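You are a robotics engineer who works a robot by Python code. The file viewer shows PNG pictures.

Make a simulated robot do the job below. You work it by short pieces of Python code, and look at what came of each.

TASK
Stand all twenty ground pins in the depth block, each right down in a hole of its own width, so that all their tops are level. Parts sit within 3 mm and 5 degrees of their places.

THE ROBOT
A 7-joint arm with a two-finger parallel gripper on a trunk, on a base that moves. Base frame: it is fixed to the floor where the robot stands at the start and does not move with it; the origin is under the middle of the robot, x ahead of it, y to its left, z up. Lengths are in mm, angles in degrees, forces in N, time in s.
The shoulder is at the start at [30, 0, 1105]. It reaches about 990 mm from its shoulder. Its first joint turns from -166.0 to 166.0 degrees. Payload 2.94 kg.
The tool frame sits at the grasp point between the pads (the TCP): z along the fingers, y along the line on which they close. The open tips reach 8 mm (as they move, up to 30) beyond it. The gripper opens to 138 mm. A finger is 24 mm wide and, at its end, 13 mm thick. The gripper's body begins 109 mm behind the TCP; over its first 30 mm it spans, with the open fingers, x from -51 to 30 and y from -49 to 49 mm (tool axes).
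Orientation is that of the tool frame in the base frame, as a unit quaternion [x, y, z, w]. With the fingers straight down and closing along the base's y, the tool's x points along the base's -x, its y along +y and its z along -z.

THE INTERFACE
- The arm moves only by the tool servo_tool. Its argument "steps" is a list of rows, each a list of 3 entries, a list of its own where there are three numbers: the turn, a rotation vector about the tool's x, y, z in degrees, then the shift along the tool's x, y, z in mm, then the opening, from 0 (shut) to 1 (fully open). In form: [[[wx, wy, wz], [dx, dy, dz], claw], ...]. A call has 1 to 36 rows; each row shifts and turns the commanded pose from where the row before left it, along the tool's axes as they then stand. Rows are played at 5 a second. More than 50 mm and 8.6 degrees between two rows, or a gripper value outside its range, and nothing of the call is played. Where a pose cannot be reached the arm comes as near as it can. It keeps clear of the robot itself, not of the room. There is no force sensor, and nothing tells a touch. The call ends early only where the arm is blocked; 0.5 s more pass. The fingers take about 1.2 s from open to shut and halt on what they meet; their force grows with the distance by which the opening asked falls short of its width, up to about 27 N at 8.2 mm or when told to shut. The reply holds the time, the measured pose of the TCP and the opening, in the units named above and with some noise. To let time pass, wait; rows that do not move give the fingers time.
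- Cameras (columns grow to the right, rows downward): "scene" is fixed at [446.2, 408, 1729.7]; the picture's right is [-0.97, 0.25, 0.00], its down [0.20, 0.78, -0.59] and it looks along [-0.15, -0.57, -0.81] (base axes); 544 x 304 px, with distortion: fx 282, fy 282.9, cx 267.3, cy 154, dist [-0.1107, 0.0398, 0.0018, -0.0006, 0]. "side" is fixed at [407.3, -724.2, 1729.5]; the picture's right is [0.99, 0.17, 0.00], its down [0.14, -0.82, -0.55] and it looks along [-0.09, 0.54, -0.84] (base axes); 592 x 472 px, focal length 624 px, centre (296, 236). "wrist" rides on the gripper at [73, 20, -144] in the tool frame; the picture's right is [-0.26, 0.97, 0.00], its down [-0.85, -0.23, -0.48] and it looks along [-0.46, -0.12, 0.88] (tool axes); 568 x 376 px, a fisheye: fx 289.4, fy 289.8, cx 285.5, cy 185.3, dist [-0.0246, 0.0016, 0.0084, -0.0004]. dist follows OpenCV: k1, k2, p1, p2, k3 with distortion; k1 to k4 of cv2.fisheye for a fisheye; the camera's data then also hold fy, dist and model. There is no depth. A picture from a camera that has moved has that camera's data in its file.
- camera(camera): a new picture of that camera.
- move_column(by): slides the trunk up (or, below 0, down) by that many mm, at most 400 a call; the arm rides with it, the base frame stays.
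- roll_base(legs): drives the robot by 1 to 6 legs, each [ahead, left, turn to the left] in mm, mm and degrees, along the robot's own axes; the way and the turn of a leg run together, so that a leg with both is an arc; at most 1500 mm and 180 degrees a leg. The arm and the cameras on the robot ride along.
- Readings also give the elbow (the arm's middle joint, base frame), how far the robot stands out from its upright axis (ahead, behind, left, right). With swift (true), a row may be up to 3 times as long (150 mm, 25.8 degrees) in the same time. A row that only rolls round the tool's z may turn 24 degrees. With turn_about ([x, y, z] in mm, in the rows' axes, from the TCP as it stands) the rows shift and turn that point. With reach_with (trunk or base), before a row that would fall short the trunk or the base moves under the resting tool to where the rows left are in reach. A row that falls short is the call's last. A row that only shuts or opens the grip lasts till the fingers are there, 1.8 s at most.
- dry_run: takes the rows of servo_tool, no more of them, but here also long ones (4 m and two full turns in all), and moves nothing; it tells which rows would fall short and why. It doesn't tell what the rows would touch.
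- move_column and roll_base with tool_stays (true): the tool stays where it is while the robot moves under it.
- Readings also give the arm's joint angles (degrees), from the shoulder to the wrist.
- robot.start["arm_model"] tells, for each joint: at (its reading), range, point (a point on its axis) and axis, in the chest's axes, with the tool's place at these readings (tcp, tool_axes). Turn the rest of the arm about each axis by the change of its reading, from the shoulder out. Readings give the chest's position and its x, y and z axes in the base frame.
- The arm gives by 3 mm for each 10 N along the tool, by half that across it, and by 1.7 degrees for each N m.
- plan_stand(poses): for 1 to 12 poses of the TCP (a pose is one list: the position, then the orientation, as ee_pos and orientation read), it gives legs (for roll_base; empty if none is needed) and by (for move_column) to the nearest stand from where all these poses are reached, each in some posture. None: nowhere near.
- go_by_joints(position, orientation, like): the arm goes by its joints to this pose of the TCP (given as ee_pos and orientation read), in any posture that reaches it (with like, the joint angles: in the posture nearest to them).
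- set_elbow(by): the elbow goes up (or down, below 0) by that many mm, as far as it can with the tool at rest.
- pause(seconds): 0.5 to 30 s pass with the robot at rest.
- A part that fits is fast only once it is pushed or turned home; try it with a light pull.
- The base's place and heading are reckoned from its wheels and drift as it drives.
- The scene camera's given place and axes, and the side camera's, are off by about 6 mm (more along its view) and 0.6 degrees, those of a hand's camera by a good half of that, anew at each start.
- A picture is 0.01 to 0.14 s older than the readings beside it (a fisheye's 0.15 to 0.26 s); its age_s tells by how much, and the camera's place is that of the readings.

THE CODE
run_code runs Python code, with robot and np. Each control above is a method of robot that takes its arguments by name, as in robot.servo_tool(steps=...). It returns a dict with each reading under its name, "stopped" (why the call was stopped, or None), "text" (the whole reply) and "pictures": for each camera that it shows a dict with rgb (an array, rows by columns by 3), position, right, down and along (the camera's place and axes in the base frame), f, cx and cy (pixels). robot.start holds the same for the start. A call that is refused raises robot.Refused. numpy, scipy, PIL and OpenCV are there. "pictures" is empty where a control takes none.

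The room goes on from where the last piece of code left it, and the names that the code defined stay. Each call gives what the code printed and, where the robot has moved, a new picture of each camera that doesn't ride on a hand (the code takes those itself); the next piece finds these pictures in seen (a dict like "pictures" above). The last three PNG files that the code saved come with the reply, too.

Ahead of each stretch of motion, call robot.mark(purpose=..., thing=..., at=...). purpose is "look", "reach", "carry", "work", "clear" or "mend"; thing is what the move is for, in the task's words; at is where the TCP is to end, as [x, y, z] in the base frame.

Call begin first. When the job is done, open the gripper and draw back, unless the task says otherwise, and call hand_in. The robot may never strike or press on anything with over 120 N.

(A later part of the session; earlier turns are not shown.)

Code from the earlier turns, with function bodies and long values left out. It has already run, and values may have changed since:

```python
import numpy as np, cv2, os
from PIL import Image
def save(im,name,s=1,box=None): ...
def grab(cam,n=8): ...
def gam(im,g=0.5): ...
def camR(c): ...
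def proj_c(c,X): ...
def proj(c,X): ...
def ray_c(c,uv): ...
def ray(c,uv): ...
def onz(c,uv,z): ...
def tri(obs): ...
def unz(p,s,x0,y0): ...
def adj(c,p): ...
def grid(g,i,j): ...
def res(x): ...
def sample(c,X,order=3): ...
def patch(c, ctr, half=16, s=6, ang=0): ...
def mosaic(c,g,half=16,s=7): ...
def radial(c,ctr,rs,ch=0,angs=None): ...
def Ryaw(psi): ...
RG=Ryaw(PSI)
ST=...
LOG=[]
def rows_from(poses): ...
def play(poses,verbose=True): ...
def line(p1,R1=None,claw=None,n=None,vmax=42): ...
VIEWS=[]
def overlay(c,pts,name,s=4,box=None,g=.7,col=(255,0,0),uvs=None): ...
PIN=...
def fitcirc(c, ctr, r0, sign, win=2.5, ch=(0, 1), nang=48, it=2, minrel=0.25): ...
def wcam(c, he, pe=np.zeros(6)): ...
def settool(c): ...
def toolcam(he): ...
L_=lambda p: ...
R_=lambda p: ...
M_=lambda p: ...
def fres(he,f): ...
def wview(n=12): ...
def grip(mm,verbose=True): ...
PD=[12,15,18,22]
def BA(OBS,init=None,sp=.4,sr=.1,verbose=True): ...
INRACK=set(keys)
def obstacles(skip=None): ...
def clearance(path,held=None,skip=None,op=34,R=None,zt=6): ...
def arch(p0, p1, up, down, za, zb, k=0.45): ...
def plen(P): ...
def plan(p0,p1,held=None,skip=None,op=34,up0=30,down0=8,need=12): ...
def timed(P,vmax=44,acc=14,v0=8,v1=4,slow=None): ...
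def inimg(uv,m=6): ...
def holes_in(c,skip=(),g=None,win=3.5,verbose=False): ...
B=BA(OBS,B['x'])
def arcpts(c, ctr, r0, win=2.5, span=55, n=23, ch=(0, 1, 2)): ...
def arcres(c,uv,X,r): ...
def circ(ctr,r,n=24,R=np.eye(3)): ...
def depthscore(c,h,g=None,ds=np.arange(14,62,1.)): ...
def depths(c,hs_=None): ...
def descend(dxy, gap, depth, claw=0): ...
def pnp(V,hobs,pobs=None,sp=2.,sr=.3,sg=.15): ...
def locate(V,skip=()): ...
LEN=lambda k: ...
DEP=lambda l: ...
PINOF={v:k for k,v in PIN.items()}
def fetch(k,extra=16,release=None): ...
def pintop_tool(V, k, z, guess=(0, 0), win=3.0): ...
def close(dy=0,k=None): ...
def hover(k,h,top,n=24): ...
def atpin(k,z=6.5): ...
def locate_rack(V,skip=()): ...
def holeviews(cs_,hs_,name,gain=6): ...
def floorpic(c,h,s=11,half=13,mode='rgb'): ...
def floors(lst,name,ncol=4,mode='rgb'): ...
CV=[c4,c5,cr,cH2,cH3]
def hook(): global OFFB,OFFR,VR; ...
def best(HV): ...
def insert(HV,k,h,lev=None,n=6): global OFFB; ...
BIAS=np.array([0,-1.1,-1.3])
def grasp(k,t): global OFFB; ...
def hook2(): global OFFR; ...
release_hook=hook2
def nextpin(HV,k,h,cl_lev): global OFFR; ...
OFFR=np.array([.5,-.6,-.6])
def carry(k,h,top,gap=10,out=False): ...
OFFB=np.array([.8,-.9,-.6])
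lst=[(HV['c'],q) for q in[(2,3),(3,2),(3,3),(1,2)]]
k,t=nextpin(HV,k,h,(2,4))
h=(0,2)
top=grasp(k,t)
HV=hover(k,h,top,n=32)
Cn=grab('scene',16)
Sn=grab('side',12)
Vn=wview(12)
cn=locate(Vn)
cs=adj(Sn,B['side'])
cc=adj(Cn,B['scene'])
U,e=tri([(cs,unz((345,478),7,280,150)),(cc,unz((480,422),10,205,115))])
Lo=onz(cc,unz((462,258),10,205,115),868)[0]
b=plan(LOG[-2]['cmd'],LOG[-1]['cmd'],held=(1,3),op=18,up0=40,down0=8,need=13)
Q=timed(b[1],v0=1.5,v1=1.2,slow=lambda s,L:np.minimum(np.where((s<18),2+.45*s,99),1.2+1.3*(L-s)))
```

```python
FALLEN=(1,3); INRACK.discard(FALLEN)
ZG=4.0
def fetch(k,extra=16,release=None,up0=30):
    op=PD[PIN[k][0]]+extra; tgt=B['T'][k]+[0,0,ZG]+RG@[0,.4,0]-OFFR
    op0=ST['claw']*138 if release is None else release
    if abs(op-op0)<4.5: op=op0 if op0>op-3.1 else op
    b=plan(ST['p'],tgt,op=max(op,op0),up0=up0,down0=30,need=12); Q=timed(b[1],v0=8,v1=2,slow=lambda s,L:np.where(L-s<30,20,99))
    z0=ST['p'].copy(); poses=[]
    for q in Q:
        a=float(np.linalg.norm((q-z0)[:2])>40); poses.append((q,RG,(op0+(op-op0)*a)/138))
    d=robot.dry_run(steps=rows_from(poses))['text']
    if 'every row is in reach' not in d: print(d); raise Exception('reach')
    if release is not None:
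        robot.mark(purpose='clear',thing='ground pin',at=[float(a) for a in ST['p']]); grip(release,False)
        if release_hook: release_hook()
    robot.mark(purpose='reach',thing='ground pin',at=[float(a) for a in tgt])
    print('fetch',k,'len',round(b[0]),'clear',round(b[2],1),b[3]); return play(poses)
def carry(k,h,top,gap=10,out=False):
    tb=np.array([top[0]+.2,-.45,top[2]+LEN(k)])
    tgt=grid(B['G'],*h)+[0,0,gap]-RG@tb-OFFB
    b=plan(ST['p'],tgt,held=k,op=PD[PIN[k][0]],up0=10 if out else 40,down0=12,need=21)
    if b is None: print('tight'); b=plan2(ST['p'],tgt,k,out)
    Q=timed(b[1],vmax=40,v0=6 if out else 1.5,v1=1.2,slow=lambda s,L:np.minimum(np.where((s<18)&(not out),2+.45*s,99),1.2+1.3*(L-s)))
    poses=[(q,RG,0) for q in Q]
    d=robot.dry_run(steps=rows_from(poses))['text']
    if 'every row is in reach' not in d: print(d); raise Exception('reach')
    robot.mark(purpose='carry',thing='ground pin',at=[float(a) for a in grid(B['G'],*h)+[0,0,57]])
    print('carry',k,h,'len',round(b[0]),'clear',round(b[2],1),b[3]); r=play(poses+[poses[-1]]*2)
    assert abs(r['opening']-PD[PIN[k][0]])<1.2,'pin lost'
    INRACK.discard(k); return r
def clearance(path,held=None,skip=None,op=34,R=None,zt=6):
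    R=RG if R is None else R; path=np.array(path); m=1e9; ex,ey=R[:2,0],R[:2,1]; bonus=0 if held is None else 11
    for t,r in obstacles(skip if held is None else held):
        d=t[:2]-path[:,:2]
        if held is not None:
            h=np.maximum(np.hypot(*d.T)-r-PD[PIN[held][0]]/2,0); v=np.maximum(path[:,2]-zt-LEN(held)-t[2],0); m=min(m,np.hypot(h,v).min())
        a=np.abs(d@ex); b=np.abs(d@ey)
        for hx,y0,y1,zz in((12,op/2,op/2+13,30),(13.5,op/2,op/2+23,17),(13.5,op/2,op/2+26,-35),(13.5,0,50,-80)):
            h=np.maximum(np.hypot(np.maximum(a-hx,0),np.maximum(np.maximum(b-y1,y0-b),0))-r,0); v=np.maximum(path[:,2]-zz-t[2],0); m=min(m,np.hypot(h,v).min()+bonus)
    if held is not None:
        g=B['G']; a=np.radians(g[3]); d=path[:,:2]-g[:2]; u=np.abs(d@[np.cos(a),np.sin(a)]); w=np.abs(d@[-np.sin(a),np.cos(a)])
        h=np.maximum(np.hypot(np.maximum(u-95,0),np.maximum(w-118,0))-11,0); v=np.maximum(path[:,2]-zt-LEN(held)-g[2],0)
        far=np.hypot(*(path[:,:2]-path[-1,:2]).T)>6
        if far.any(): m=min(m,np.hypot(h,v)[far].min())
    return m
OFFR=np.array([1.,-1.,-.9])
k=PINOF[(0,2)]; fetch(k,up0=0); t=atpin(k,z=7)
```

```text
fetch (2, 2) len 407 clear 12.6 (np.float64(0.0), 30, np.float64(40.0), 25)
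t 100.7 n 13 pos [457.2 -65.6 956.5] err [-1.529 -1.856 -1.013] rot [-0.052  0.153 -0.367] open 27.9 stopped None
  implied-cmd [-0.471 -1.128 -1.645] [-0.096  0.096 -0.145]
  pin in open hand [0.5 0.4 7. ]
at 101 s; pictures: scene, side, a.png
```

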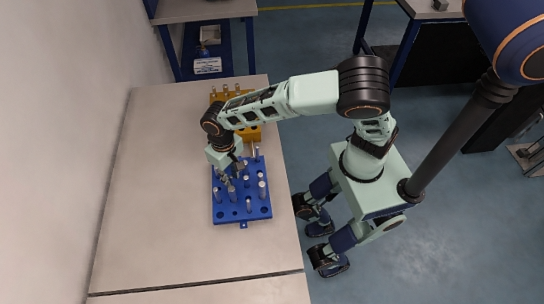

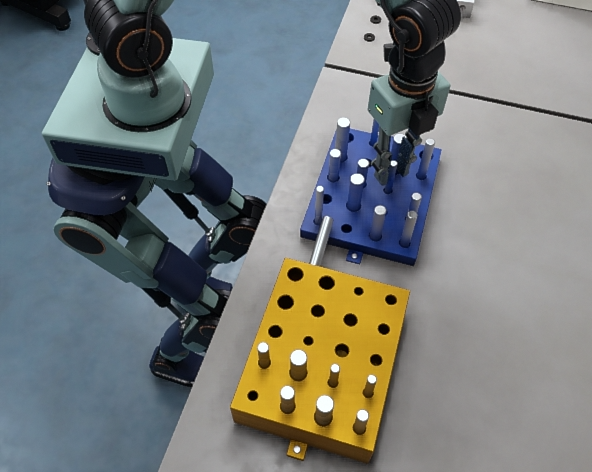

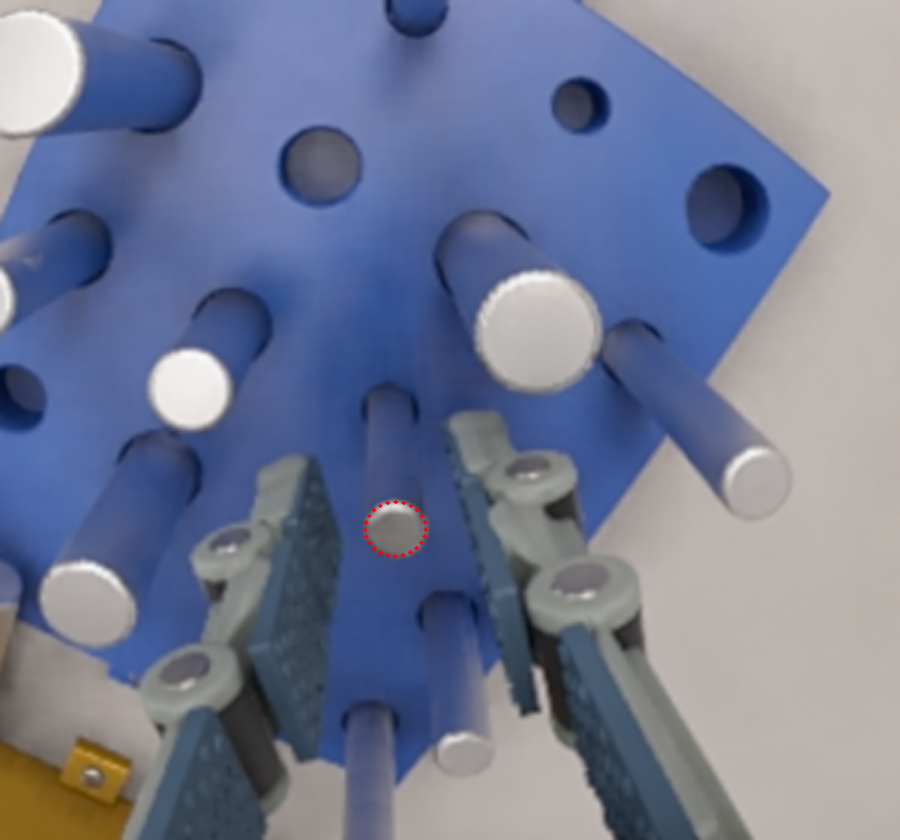

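```python
def extract(k,top):
    robot.mark(purpose='carry',thing='ground pin',at=[float(a) for a in grid(B['G'],*h)+[0,0,57]])
    Va=VIEWS[-1]; p=ST['p'].copy(); r=play([(p+[0,0,dz],RG,0) for dz in(2,6,12,19,25,29)])
    Vb=wview(6); t2,tc=pintop_tool(Vb,k,top[2],top[:2],win=1); print('  after lift',t2,'before',top)
    Image.fromarray(np.hstack([cv2.resize(gam(V['avg'],.7)[100:220,240:340],None,fx=4,fy=4,interpolation=cv2.INTER_CUBIC) for V in(Va,Vb)])).save('c.png')
    assert abs(r['opening']-PD[PIN[k][0]])<1.2 and abs(t2[0]-top[0])<1.0,'slipped'
h=(1,2); top=grasp(k,t); extract(k,top)
r=carry(k,h,top,out=True); HV=hover(k,h,top,n=32); CV.append(HV['c'])
lst=[(HV['c'],q) for q in[(0,4),(1,4),(2,4),(2,3)]]
floors(lst,'b.png')
```

```text
by readings [0.068 1.515 1.955] by picture [0.5 0.4 7. ]
t 101.4 n 2 pos [459.3 -62.6 955.5] err [-0.58   0.251 -2.013] rot [-0.103  0.05  -0.111] open 11.8 stopped None
  implied-cmd [ 0.021 -1.088  0.572] [-0.279  0.111 -0.16 ]
  rack n 9 rms 0.3 true-cmd [ 1.231 -2.086 -2.191] [-0.13   0.023 -0.062]
  model top in hand [ 1.002 -1.371  2.709]
  top [ 1.402 -0.2    2.709]
t 103.1 n 6 pos [458.7 -64.4 985.8] err [-1.18  -1.549 -0.713] rot [ 0.     0.    -0.111] open 11.8 stopped None
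  implied-cmd [ 0.136 -1.379  0.084] [-0.168  0.016 -0.097]
  after lift [ 1.402 -0.3    2.709] before [ 1.402 -0.2    2.709]
carry (2, 2) (1, 2) len 412 clear 23.0 (np.float64(30.0), 60, np.float64(12.0), 25)
t 106.6 n 17 pos [ 371.5 -377.3 1027.1] err [-0.064 -1.215  0.278] rot [ 0.     0.    -0.111] open 0.2 stopped None
Traceback (most recent call last):
  File "code51", line 9, in <module>
    r=carry(k,h,top,out=True); HV=hover(k,h,top,n=32); CV.append(HV['c'])
  File "code50", line 30, in carry
    assert abs(r['opening']-PD[PIN[k][0]])<1.2,'pin lost'
           ^^^^^^^^^^^^^^^^^^^^^^^^^^^^^^^^^^^
AssertionError: pin lost
at 107 s; pictures: scene, side, c.png
```

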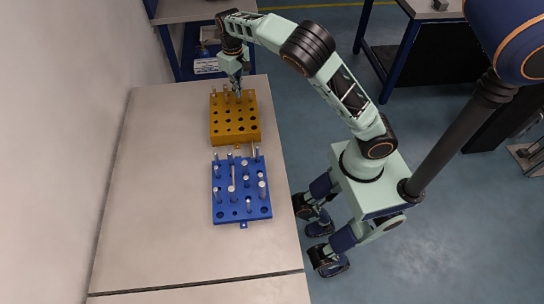

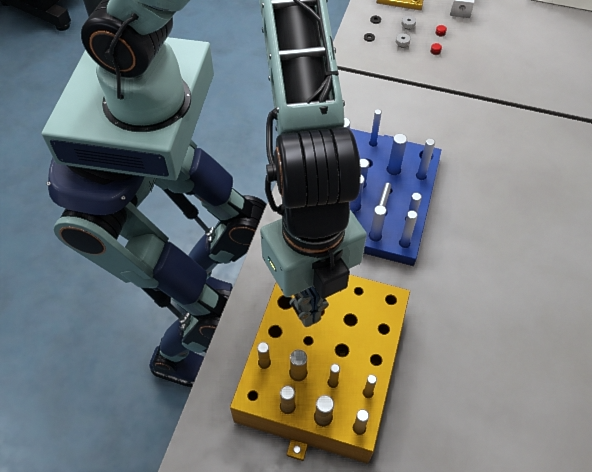

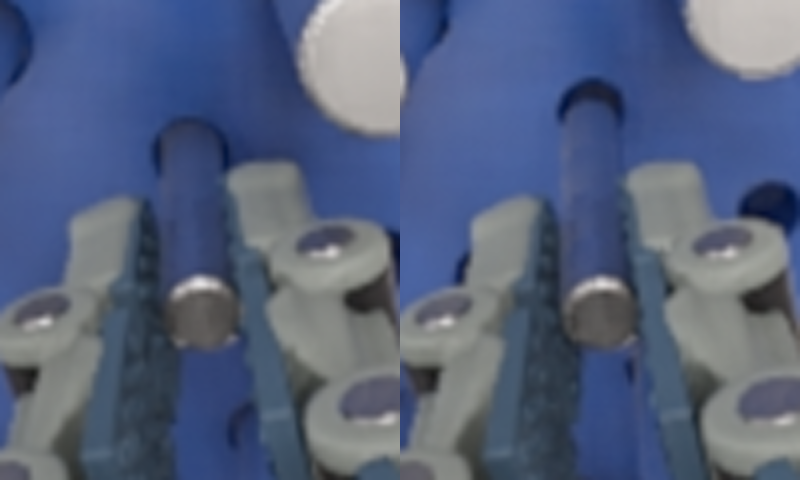

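```python
Cn=grab('scene',16); Sn=grab('side',12); Vn2=wview(24)
save(gam(Cn['avg'],.7),'a.png',10,(205,135,295,230))
save(gam(Sn['avg'],.7),'b.png',8,(320,120,450,270))
cs=adj(Sn,B['side']); cc=adj(Cn,B['scene'])
for l in LOG:
    r=l['r']; print(r['time'],l['cmd'].round(0),r['opening'],r['joint angles'],r['stopped'])
print(LOG[-1]['r']['text'])
```

```text
implied-cmd [-0.379 -0.404  1.14 ] [-0.104  0.128 -0.138]
2.5 [ 357. -101. 1054.] 34.5 [-25.4, -3.2, -41.2, 121.8, -2.6, 60.5, 37.8] None
3.9 [357. -99. 968.] 34.5 [-22.4, 7.2, -41.3, 129.3, 6.5, 45.6, 29.0] None
4.7 [357. -99. 968.] 18.2 [-22.4, 7.2, -41.3, 129.3, 6.4, 45.5, 29.0] None
8.3 [ 359. -470. 1039.] 18.2 [27.6, 41.5, -47.0, 74.0, 29.7, 76.8, -21.7] None
10.4 [ 359. -470.  979.] 18.2 [27.7, 44.3, -44.8, 78.9, 31.2, 69.5, -22.9] None
11.0 [ 359. -470.  979.] 31.2 [28.1, 44.5, -44.6, 78.4, 31.4, 70.1, -22.9] None
15.9 [556. 157. 938.] 42.0 [-42.4, 42.0, -38.7, 87.7, 28.8, 60.5, 48.6] None
16.5 [555. 156. 938.] 22.1 [-42.5, 41.7, -38.7, 88.2, 28.7, 60.3, 48.6] None
21.4 [ 408. -478. 1016.] 22.1 [29.1, 47.7, -43.8, 65.4, 31.5, 78.2, -16.9] None
23.1 [ 408. -478.  981.] 22.1 [28.1, 49.8, -44.4, 68.4, 33.5, 74.5, -18.4] None
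23.7 [ 408. -478.  981.] 35.2 [28.0, 49.7, -44.4, 68.5, 33.5, 74.3, -18.4] None
27.3 [ 454. -111.  960.] 31.0 [-24.6, 25.7, -47.8, 112.2, 23.9, 52.5, 16.9] None
28.1 [ 454. -111.  960.] 15.4 [-24.7, 25.6, -47.8, 112.2, 23.7, 52.6, 17.0] None
31.6 [ 454. -482. 1033.] 15.4 [30.8, 52.7, -43.3, 51.4, 33.1, 85.8, -11.1] None
33.4 [ 454. -482.  978.] 15.4 [29.3, 55.1, -43.5, 57.2, 35.3, 79.1, -13.3] None
34.0 [ 454. -482.  978.] 27.8 [29.1, 55.1, -43.5, 57.9, 35.3, 78.5, -13.6] None
37.3 [ 401. -154.  943.] 31.1 [-19.9, 22.9, -49.6, 120.1, 23.7, 47.3, 8.2] None
38.1 [ 401. -154.  943.] 15.2 [-20.0, 22.8, -49.6, 120.1, 23.7, 47.3, 8.2] None
41.1 [ 319. -418. 1014.] 15.2 [19.0, 33.4, -51.3, 93.0, 27.7, 67.3, -24.6] None
42.6 [ 319. -418.  978.] 15.2 [19.5, 36.4, -50.5, 95.7, 30.8, 63.1, -26.9] None
43.4 [ 319. -418.  978.] 28.0 [19.5, 36.5, -50.4, 95.7, 30.9, 62.9, -26.9] None
47.9 [351. 182. 946.] 42.8 [-52.7, 12.8, -25.6, 125.6, 8.2, 43.1, 73.9] None
48.5 [347. 182. 946.] 21.5 [-53.0, 12.4, -25.5, 126.1, 8.0, 42.9, 74.3] None
53.2 [ 367. -425. 1024.] 21.5 [17.7, 39.1, -53.1, 84.1, 31.8, 72.9, -21.8] None
55.4 [ 368. -426.  979.] 21.5 [18.9, 42.1, -50.5, 86.5, 33.8, 68.0, -23.0] None
55.9 [ 368. -426.  979.] 35.0 [18.9, 42.1, -50.5, 86.5, 33.8, 68.0, -23.0] None
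59.6 [508. -71. 944.] 28.3 [-30.0, 36.4, -51.5, 102.9, 33.4, 57.3, 17.3] None
60.3 [507. -72. 944.] 12.2 [-29.8, 36.3, -51.4, 103.1, 33.3, 57.1, 17.1] None
64.0 [ 414. -432. 1014.] 12.2 [18.9, 45.0, -51.0, 75.1, 34.5, 75.6, -17.5] None
65.7 [ 414. -431.  980.] 12.2 [19.1, 46.5, -49.5, 77.9, 35.5, 71.4, -18.5] None
66.3 [ 414. -431.  980.] 24.7 [19.1, 46.5, -49.5, 77.9, 35.5, 71.4, -18.5] None
70.3 [471.  31. 951.] 27.6 [-46.6, 30.4, -53.5, 111.2, 30.2, 54.0, 30.5] None
71.1 [471.  31. 951.] 12.0 [-46.6, 30.3, -53.5, 111.2, 30.2, 53.9, 30.5] None
75.4 [ 461. -436. 1020.] 0.0 [21.1, 50.3, -49.5, 62.9, 36.1, 81.3, -12.1] None
79.3 [471.  32. 950.] 28.1 [-47.0, 30.5, -53.8, 111.3, 30.4, 53.9, 30.3] None
80.9 [471.  32. 950.] 12.0 [-47.1, 30.6, -53.8, 111.2, 30.5, 53.9, 30.6] None
82.8 [471.  32. 974.] 12.0 [-49.2, 28.8, -56.7, 109.7, 28.5, 57.2, 31.9] None
86.8 [ 460. -435. 1017.] 12.0 [20.8, 50.3, -49.9, 63.8, 36.3, 80.7, -12.5] None
88.4 [ 460. -433.  976.] 12.0 [20.3, 51.7, -48.3, 68.0, 37.2, 75.4, -13.6] None
89.0 [ 460. -433.  976.] 24.8 [20.2, 51.8, -48.3, 68.2, 37.2, 75.1, -13.7] None
92.8 [418. -10. 974.] 33.7 [-51.8, 20.3, -61.4, 120.3, 22.6, 52.0, 29.9] None
93.6 [418. -10. 974.] 18.1 [-51.9, 20.2, -61.5, 120.3, 22.6, 52.0, 29.9] None
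97.7 [ 323. -369. 1044.] 0.1 [5.2, 29.5, -62.3, 98.4, 27.6, 69.3, -22.2] None
100.7 [459. -64. 958.] 27.9 [-37.9, 30.3, -58.2, 112.6, 31.5, 54.8, 16.4] None
101.4 [460. -63. 958.] 11.8 [-38.0, 30.4, -58.1, 112.5, 31.5, 54.8, 16.6] None
103.1 [460. -63. 987.] 11.8 [-40.9, 28.1, -61.7, 110.6, 28.9, 58.7, 18.6] None
106.6 [ 372. -376. 1027.] 0.2 [7.7, 35.4, -58.2, 92.0, 31.4, 70.5, -19.6] None
time: 106.6
ee_pos: [371.5, -377.3, 1027.1]
orientation: [0.441, 0.898, 0.0, 0.0]
opening: 0.2
joint angles: [7.7, 35.4, -58.2, 92.0, 31.4, 70.5, -19.6]
elbow: [246.7, -57.1, 1388.2]
joints allow a turn about the tool's z of: [210.0, -170.0]
trunk travel left (down, up): [-325.0, 129.0]
robot x, y, heading: [0.7, 3.0, -0.0]
stands out: [426.0, 283.0, 283.0, 429.0]
chest position: [-0.4, 0.1, 1105.4]
chest axes: [[1.0, 0.0, -0.0001], [0.0, 1.0, 0.0], [0.0001, 0.0, 1.0]]
at 107 s; pictures: a.png, b.png
```

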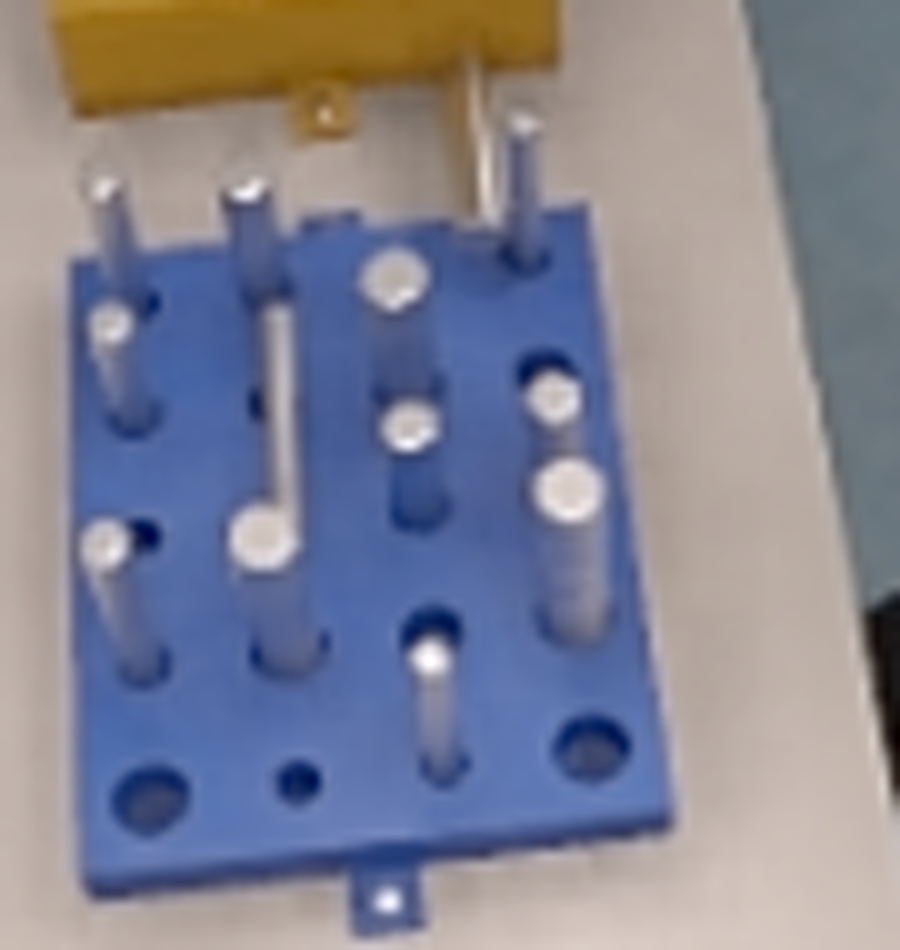

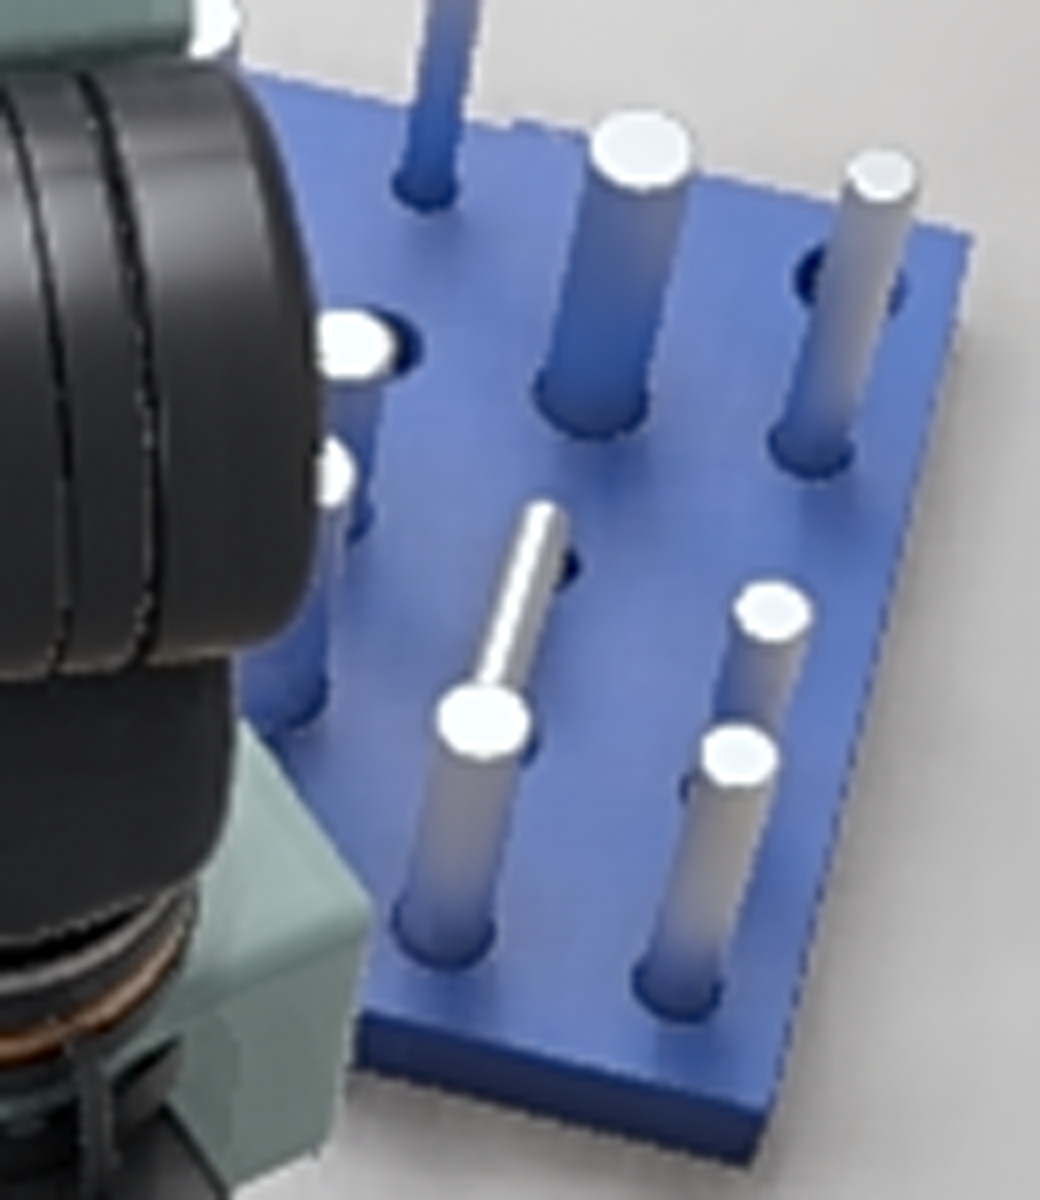

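```python
INRACK.discard((2,2)); cn2=locate(Vn2); CV.append(cn2)
floors([(cn2,q) for q in[(0,4),(1,4),(2,4),(2,3)]],'b.png')
ZG=7.2; OFFR=np.array([.5,-1.4,-1.2])
k=PINOF[(2,0)]; fetch(k,up0=0); t=atpin(k,z=9)
```

```text
located n 9 rms 0.15 true-cmd [-1.244 -1.524  0.295] [-0.065  0.053 -0.109]
fetch (1, 2) len 393 clear 13.0 (np.float64(0.0), 30, np.float64(40.0), 25)
t 109.6 n 13 pos [411.6 -59.7 942.3] err [ 0.088 -2.379 -2.761] rot [-0.103  0.05  -0.111] open 34.0 stopped None
  implied-cmd [ 0.252 -1.332 -1.805] [-0.262  0.129 -0.073]
  pin in open hand [-0.4 -0.6  9. ]
at 110 s; pictures: scene, side, b.png, a.png
```

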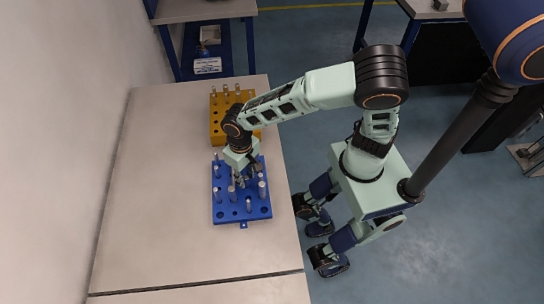

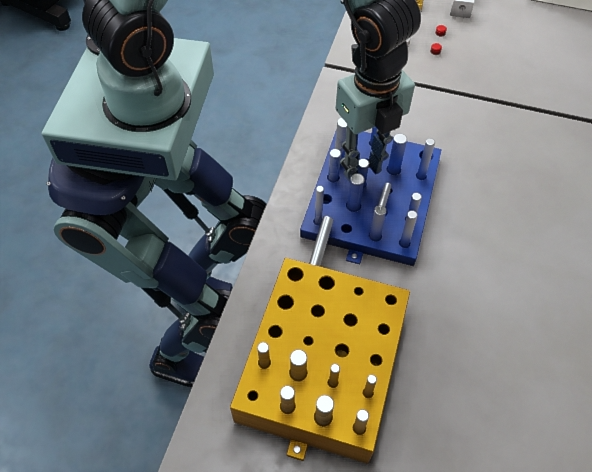

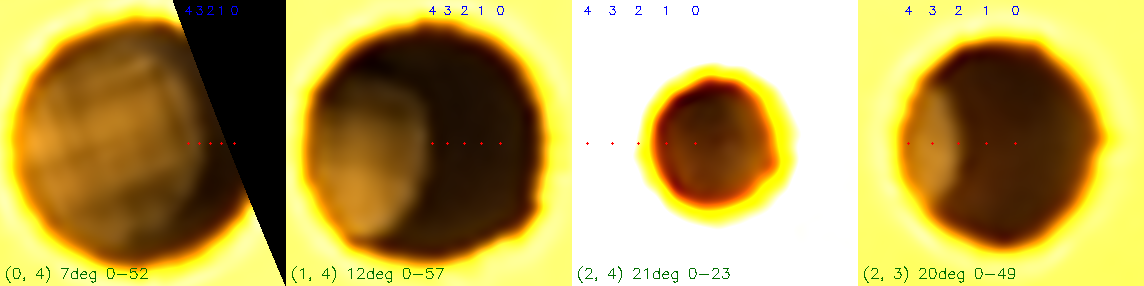

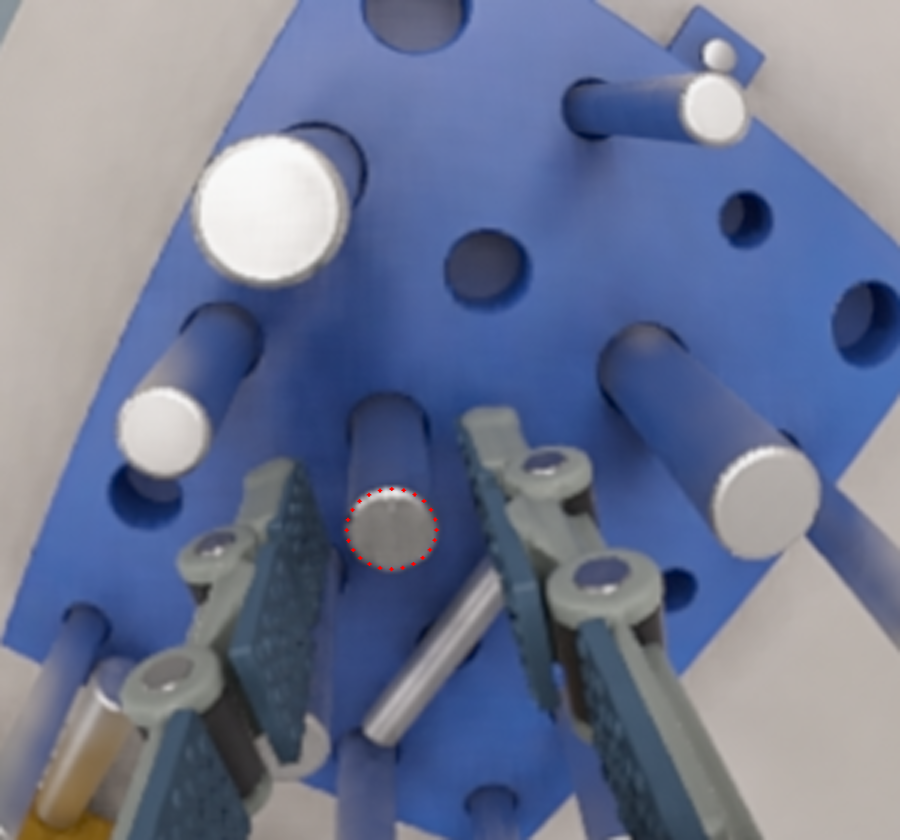

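```python
def grasp(k,t):
    global OFFB
    V=VIEWS[-1]; m=RG.T@(B['T'][k]-(V['ee']+BIAS)); print('  by readings',m,'by picture',t)
    dy=(t[1]+m[1])/2+.5; dz=max(0,6.6-m[2])
    if abs(dy)>1 or dz>.8:
        p=ST['p']+RG@[0,dy,-dz]; play([(p,RG,(PD[PIN[k][0]]+11)/138),(p,RG,0)])
    else: grip(0)
    op=ST['last']['opening']
    assert abs(op-PD[PIN[k][0]])<1.2,('width',op)
    V=wview(10); c=locate_rack(V,[k]); 
    if c['n']<3: c['tp']=V['ee']+BIAS
    z=(c['tR'].T@(B['T'][k]-c['tp'])); print('  model top in hand',z)
    OFFB=(OFFB+c['tp']-V['cmd']+[0,0,-.5])/2
    top,tc=pintop_tool(V,k,z[2],(z[0],-.5),win=1); print('  top',top); return top
def carry(k,h,top,gap=10,out=False):
    tb=np.array([top[0]+.2,-.45,top[2]+LEN(k)])
    tgt=grid(B['G'],*h)+[0,0,gap]-RG@tb-OFFB
    b=plan(ST['p'],tgt,held=k,op=PD[PIN[k][0]],up0=10 if out else 40,down0=12,need=21)
    Q=timed(b[1],vmax=36,acc=9,v0=6 if out else 2.5,v1=1.2,slow=lambda s,L:np.minimum(np.where((s<18)&(not out),3+.6*s,99),1.2+1.3*(L-s)))
    poses=[(q,RG,0) for q in Q]
    robot.mark(purpose='carry',thing='ground pin',at=[float(a) for a in grid(B['G'],*h)+[0,0,57]])
    print('carry',k,h,'len',round(b[0]),'clear',round(b[2],1),b[3]); r=play(poses+[poses[-1]]*2)
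    assert abs(r['opening']-PD[PIN[k][0]])<1.2,'pin lost'
    INRACK.discard(k); return r
h=(2,2); top=grasp(k,t)
r=carry(k,h,top); HV=hover(k,h,top,n=32); CV.append(HV['c'])
lst=[(HV['c'],q) for q in[(1,4),(2,4),(3,4),(2,3)]]
floors(lst,'b.png'); floors(lst,'c.png',mode=(0,.3,1))
```

```text
by readings [0.664 0.429 5.295] by picture [-0.4 -0.6  9. ]
t 110.3 n 2 pos [412.8 -57.9 944.1] err [ 0.961 -0.833 -2.266] rot [-0.153 -0.052 -0.111] open 18.0 stopped None
  implied-cmd [ 1.386 -1.163 -1.869] [-0.267  0.059 -0.001]
  rack n 8 rms 0.2 true-cmd [ 1.057 -1.933 -3.771] [-0.173 -0.    -0.028]
  model top in hand [ 0.776 -0.917  5.934]
  top [0.576 0.3   5.934]
carry (1, 2) (2, 2) len 451 clear 24.6 (np.float64(70.0), 60, np.float64(12.0), 25)
t 114.6 n 21 pos [ 418.8 -379.8 1013.5] err [ 0.024  1.597 -1.681] rot [-0.103  0.05  -0.111] open 18.0 stopped None
  implied-cmd [ 0.692 -0.077 -0.143] [-0.233  0.093 -0.059]
  located n 9 rms 0.13 true-cmd [ 1.438 -1.01  -1.591] [-0.128  0.017 -0.102]
  top [ 0.876 -0.6    5.934] bottom(tool) [ 0.501 -0.845 80.136] n 23 sd 0.17 
  bottom-hole [ 0.202  0.138 12.344] hole fit [ 0.091 -0.449  0.   ]
  with side [ 0.075  0.482 13.57 ] sd 0.17 23
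at 115 s; pictures: scene, side, a.png, b.png, c.png
```

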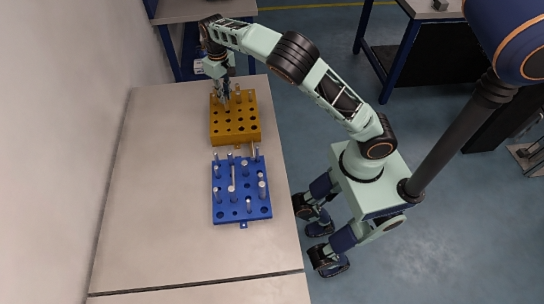

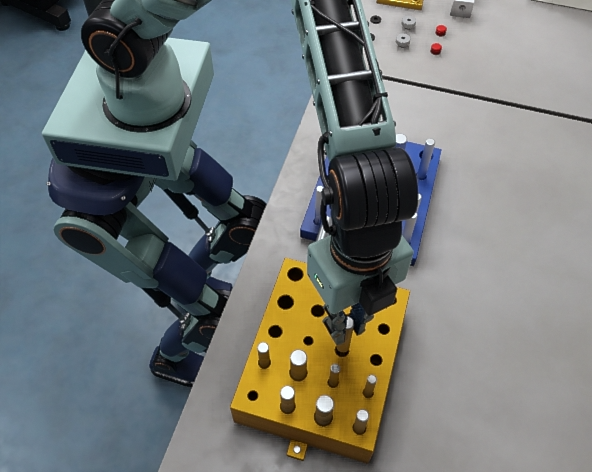

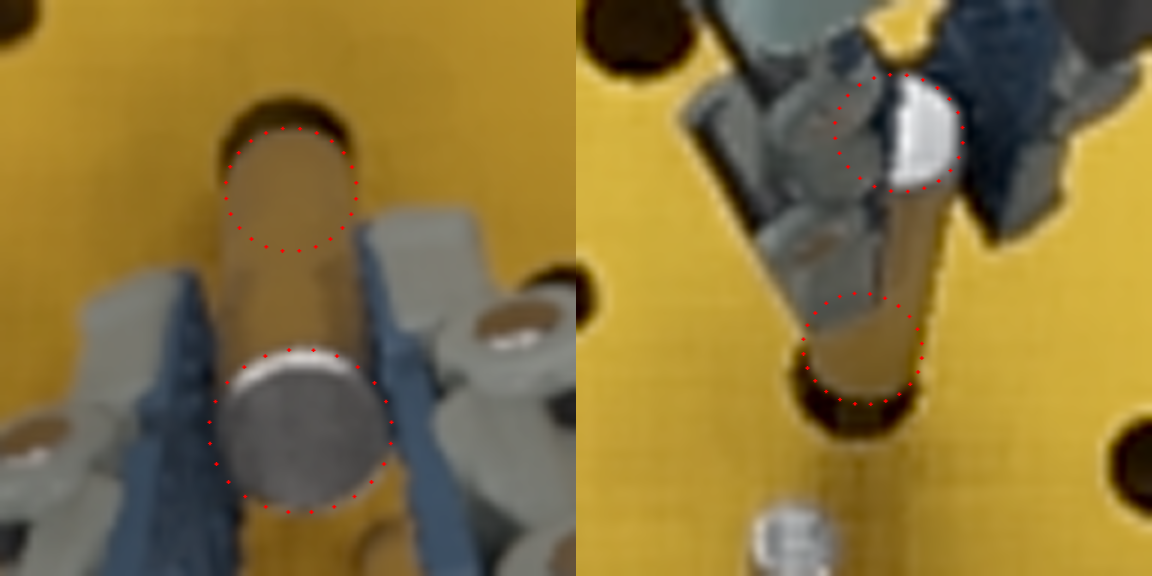

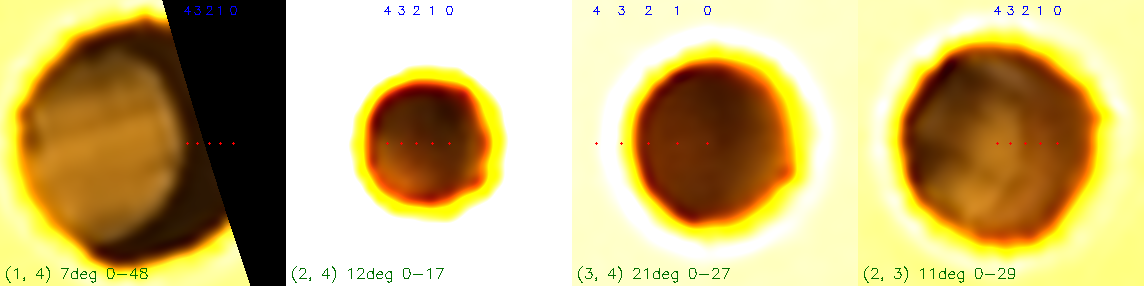

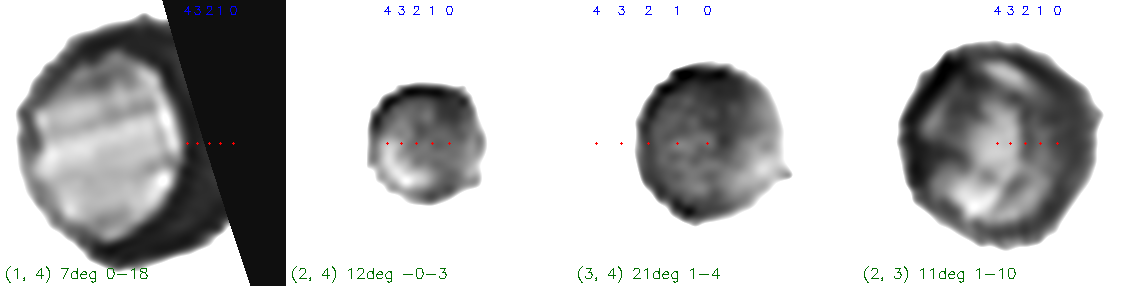

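```python
k,t=nextpin(HV,k,h,(1,1))
```

```text
shift [-0.046 -0.515]
t 116.3 n 7 pos [ 419.2 -382.1  978.9] err [ 0.469 -0.187 -1.036] rot [ 0.     0.    -0.111] open 18.0 stopped None
  implied-cmd [0.813 0.621 0.208] [-0.167  0.119 -0.026]
  located n 7 rms 0.17 true-cmd [ 1.151 -0.998  0.838] [-0.208  0.059 -0.148]
  top in hand [ 0.776 -0.6    5.934] was [ 0.876 -0.6    5.934] top over hole [-0.088  0.161 53.729]
  implied-cmd [ 0.133  0.666 -1.816] [-0.018  0.004 -0.084]
  located n 7 rms 0.13 true-cmd [ 1.222 -1.853 -1.867] [ 0.089 -0.046 -0.06 ]
  released (2, 2) top [-0.109 -0.051 52.313]
fetch (3, 1) len 388 clear 16.9 (np.float64(40.0), 30, np.float64(40.0), 25)
t 120.1 n 14 pos [ 499.9 -118.1  949.5] err [-0.392 -1.082 -3.848] rot [ 0.103 -0.05  -0.111] open 31.5 stopped None
  implied-cmd [ 0.329 -2.142 -3.681] [-0.079  0.058 -0.006]
  pin in open hand [2.2 0.7 8. ]
at 120 s; pictures: scene, side, a.png
```

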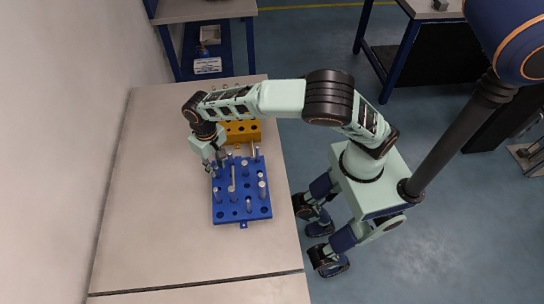

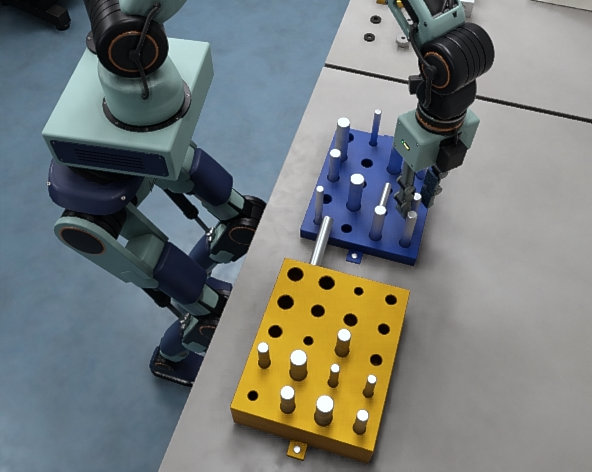

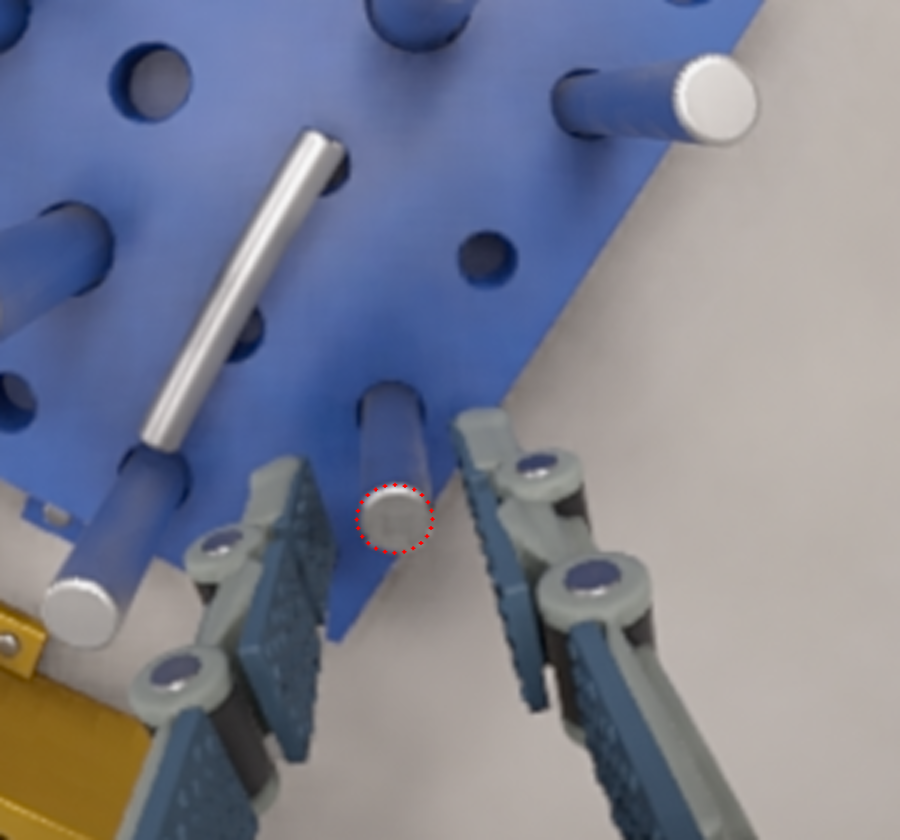

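```python
h=(3,2); top=grasp(k,t); VTHIN=VIEWS[-1]; cTHIN=locate_rack(VTHIN,[k])
r=carry(k,h,top); HV=hover(k,h,top,n=64); CV.append(HV['c'])
lst=[(HV['c'],q) for q in[(2,4),(3,4),(3,3),(1,4)]]
floors(lst,'b.png'); floors(lst,'c.png',mode=(0,.3,1))
```

```text
by readings [1.12  1.162 3.751] by picture [2.2 0.7 8. ]
t 120.8 n 2 pos [ 499.9 -120.1  952.5] err [-1.523 -3.959 -3.697] rot [ 0.103 -0.05  -0.111] open 15.1 stopped None
  implied-cmd [ 1.039 -2.533 -2.643] [-0.055  0.027  0.044]
  rack n 7 rms 0.18 true-cmd [ 0.901 -4.186 -3.863] [-0.022  0.049 -0.078]
  model top in hand [ 2.215 -0.138  7.719]
  top [ 2.115 -0.6    7.719]
  rack n 7 rms 0.18 true-cmd [ 0.901 -4.186 -3.863] [-0.022  0.049 -0.078]
carry (3, 1) (3, 2) len 400 clear 22.8 (np.float64(70.0), 60, np.float64(12.0), 25)
t 124.7 n 19 pos [ 465.2 -388.1 1023.2] err [-2.217 -0.381 -1.993] rot [ 0.103 -0.05  -0.111] open 15.1 stopped None
  implied-cmd [-1.054 -0.013 -0.96 ] [-0.035  0.017  0.027]
  located n 7 rms 0.08 true-cmd [-0.305 -1.485 -1.731] [-0.081 -0.192 -0.061]
  top [ 2.015 -0.1    7.719] bottom(tool) [ 1.896 -0.127 89.92 ] n 23 sd 0.1 
  bottom-hole [-0.568  1.048 12.425] hole fit [ 0.045 -0.377  0.   ]
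  with side [-0.702  1.004 12.437] sd 0.13 23
at 125 s; pictures: scene, side, a.png, b.png, c.png
```

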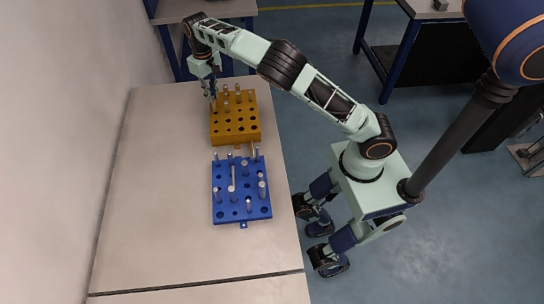

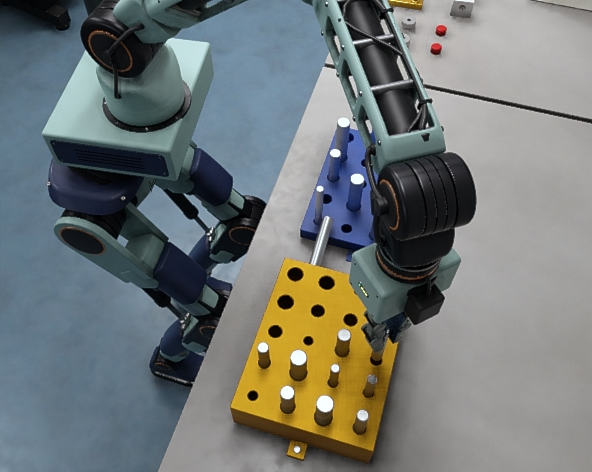

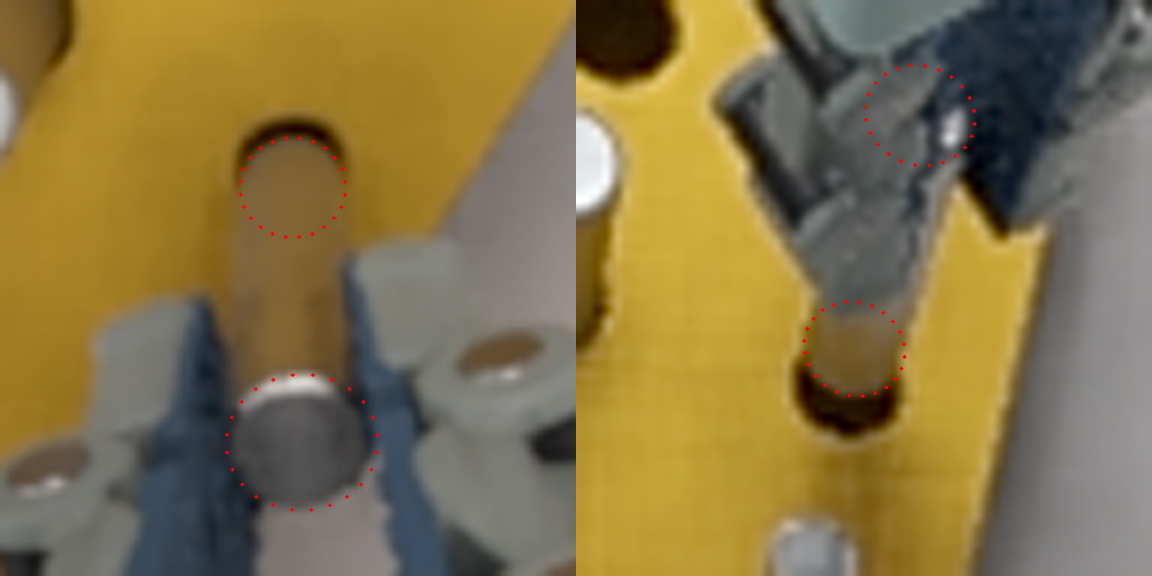

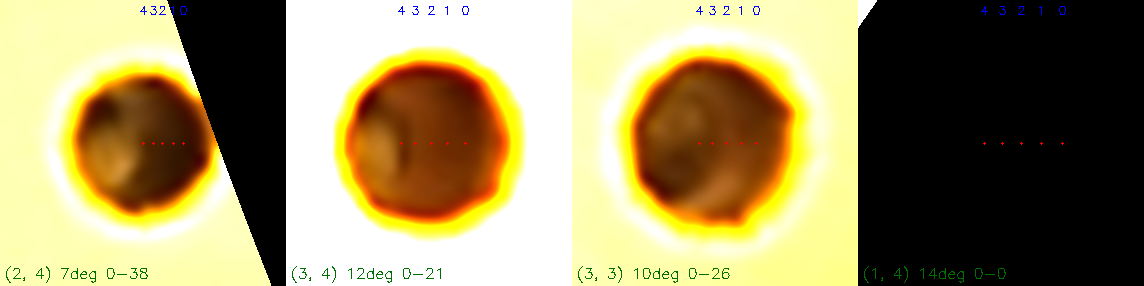

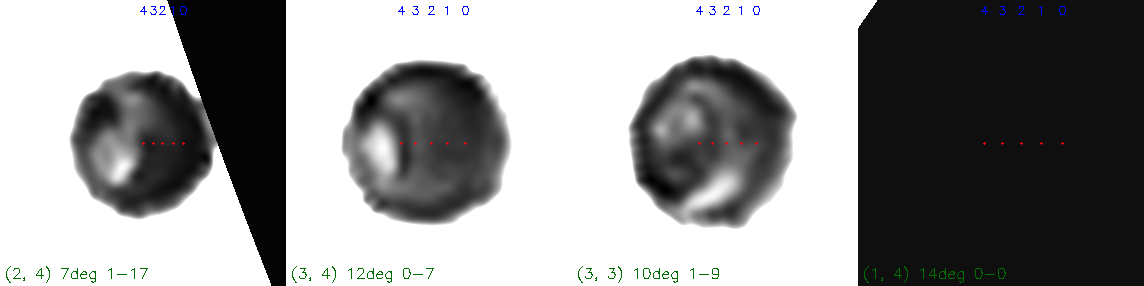

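```python
ZG=8.0
k,t=nextpin(HV,k,h,(3,3))
```

```text
shift [ 0.731 -1.23 ]
t 126.5 n 7 pos [ 466.1 -389.9  981.1] err [-2.047 -0.951 -0.767] rot [-0.206  0.101 -0.008] open 15.1 stopped None
  implied-cmd [ 1.664 -0.564  0.53 ] [-0.225 -0.045  0.019]
  located n 6 rms 0.13 true-cmd [ 0.665 -1.82  -0.505] [-0.158 -0.16  -0.056]
  top in hand [ 1.615 -0.1    7.719] was [ 2.015 -0.1    7.719] top over hole [ 1.047 -0.617 52.526]
  implied-cmd [ 1.625  0.835 -1.461] [-0.377  0.109 -0.023]
  located n 6 rms 0.1 true-cmd [ 1.418 -0.875 -1.994] [-0.395  0.04  -0.007]
  released (3, 2) top [ 0.133  0.057 51.24 ]
fetch (2, 3) len 463 clear 12.0 (np.float64(30.0), 30, np.float64(30.0), 25)
t 130.5 n 15 pos [462.  -16.3 965.8] err [-2.897 -0.74  -4.503] rot [ 0.048  0.359 -0.161] open 37.8 stopped None
  implied-cmd [-1.925 -0.031 -3.37 ] [-0.091  0.157 -0.008]
  pin in open hand [-2.2  0.4  8. ]
at 131 s; pictures: scene, side, a.png
```

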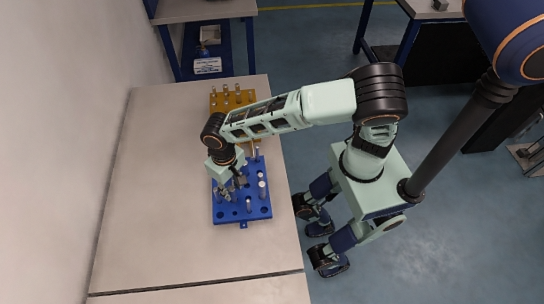

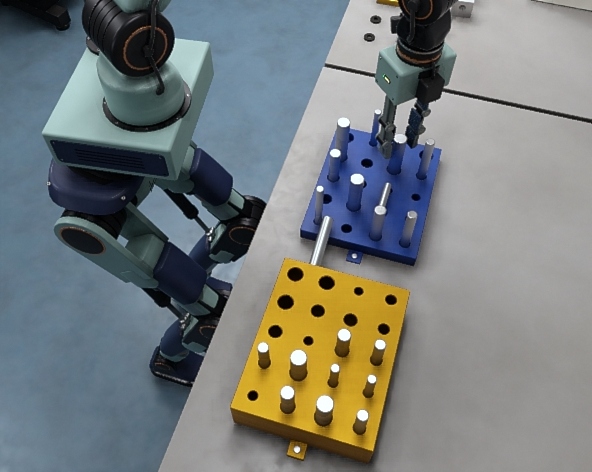

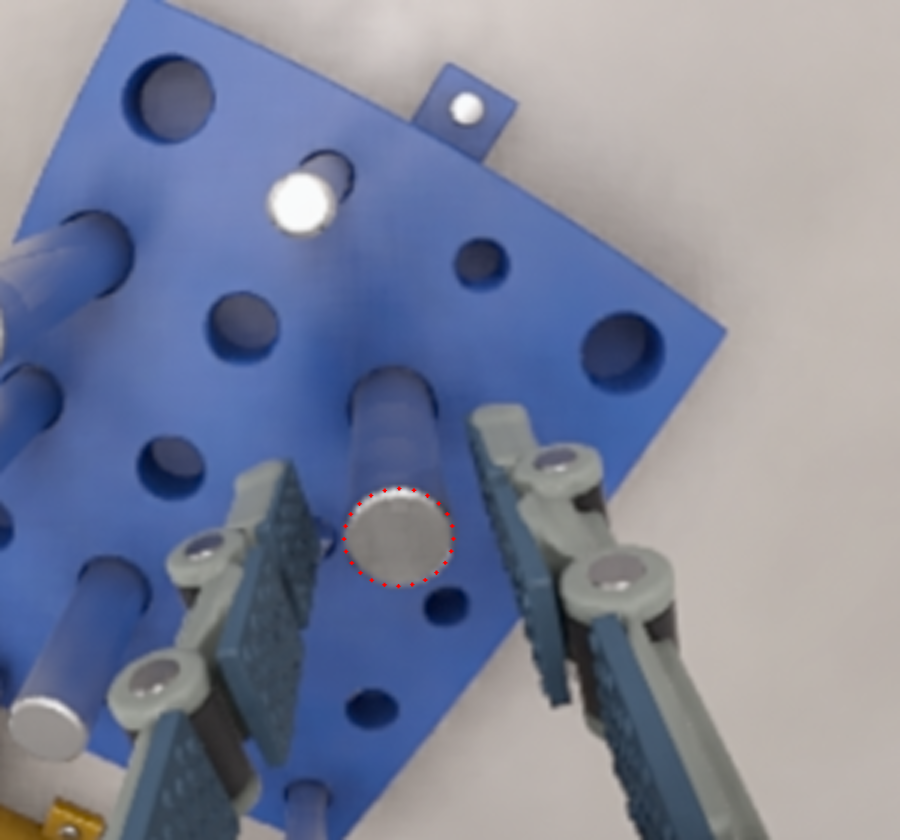

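```python
h=(0,3); top=grasp(k,t)
r=carry(k,h,top); HV=hover(k,h,top,n=12); CV.append(HV['c'])
```

```text
by readings [-2.071  1.229  5.119] by picture [-2.2  0.4  8. ]
t 131.2 n 2 pos [465.1 -14.  968.2] err [-0.836  0.755 -3.584] rot [ 0.048  0.359 -0.161] open 21.9 stopped None
  implied-cmd [-0.373 -0.756 -2.329] [ 0.036  0.204 -0.083]
  rack n 10 rms 0.14 true-cmd [ 0.046 -1.514 -4.291] [ 0.115  0.128 -0.08 ]
  model top in hand [-0.583 -1.403  6.979]
  top [-1.283 -0.     6.979]
carry (2, 3) (0, 3) len 441 clear 22.7 (np.float64(50.0), 60, np.float64(12.0), 25)
t 135.4 n 20 pos [ 328.2 -319.8 1039. ] err [-0.994  0.155 -1.759] rot [ 0.048  0.359 -0.161] open 21.9 stopped None
  implied-cmd [-0.16  -0.377 -0.869] [ 0.062  0.068 -0.057]
  located n 3 rms 0.15 true-cmd [ 0.606 -1.435 -1.713] [ 0.022  0.188 -0.054]
  top [-1.283 -0.     6.979] bottom(tool) [ -1.14   -1.167 105.18 ] n 23 sd 0.09 
  bottom-hole [-0.487 -0.052 12.755] hole fit [ 0.139 -0.41   0.   ]
  with side [-0.748  0.284 14.278] sd 0.12 23
at 135 s; pictures: scene, side, a.png
```

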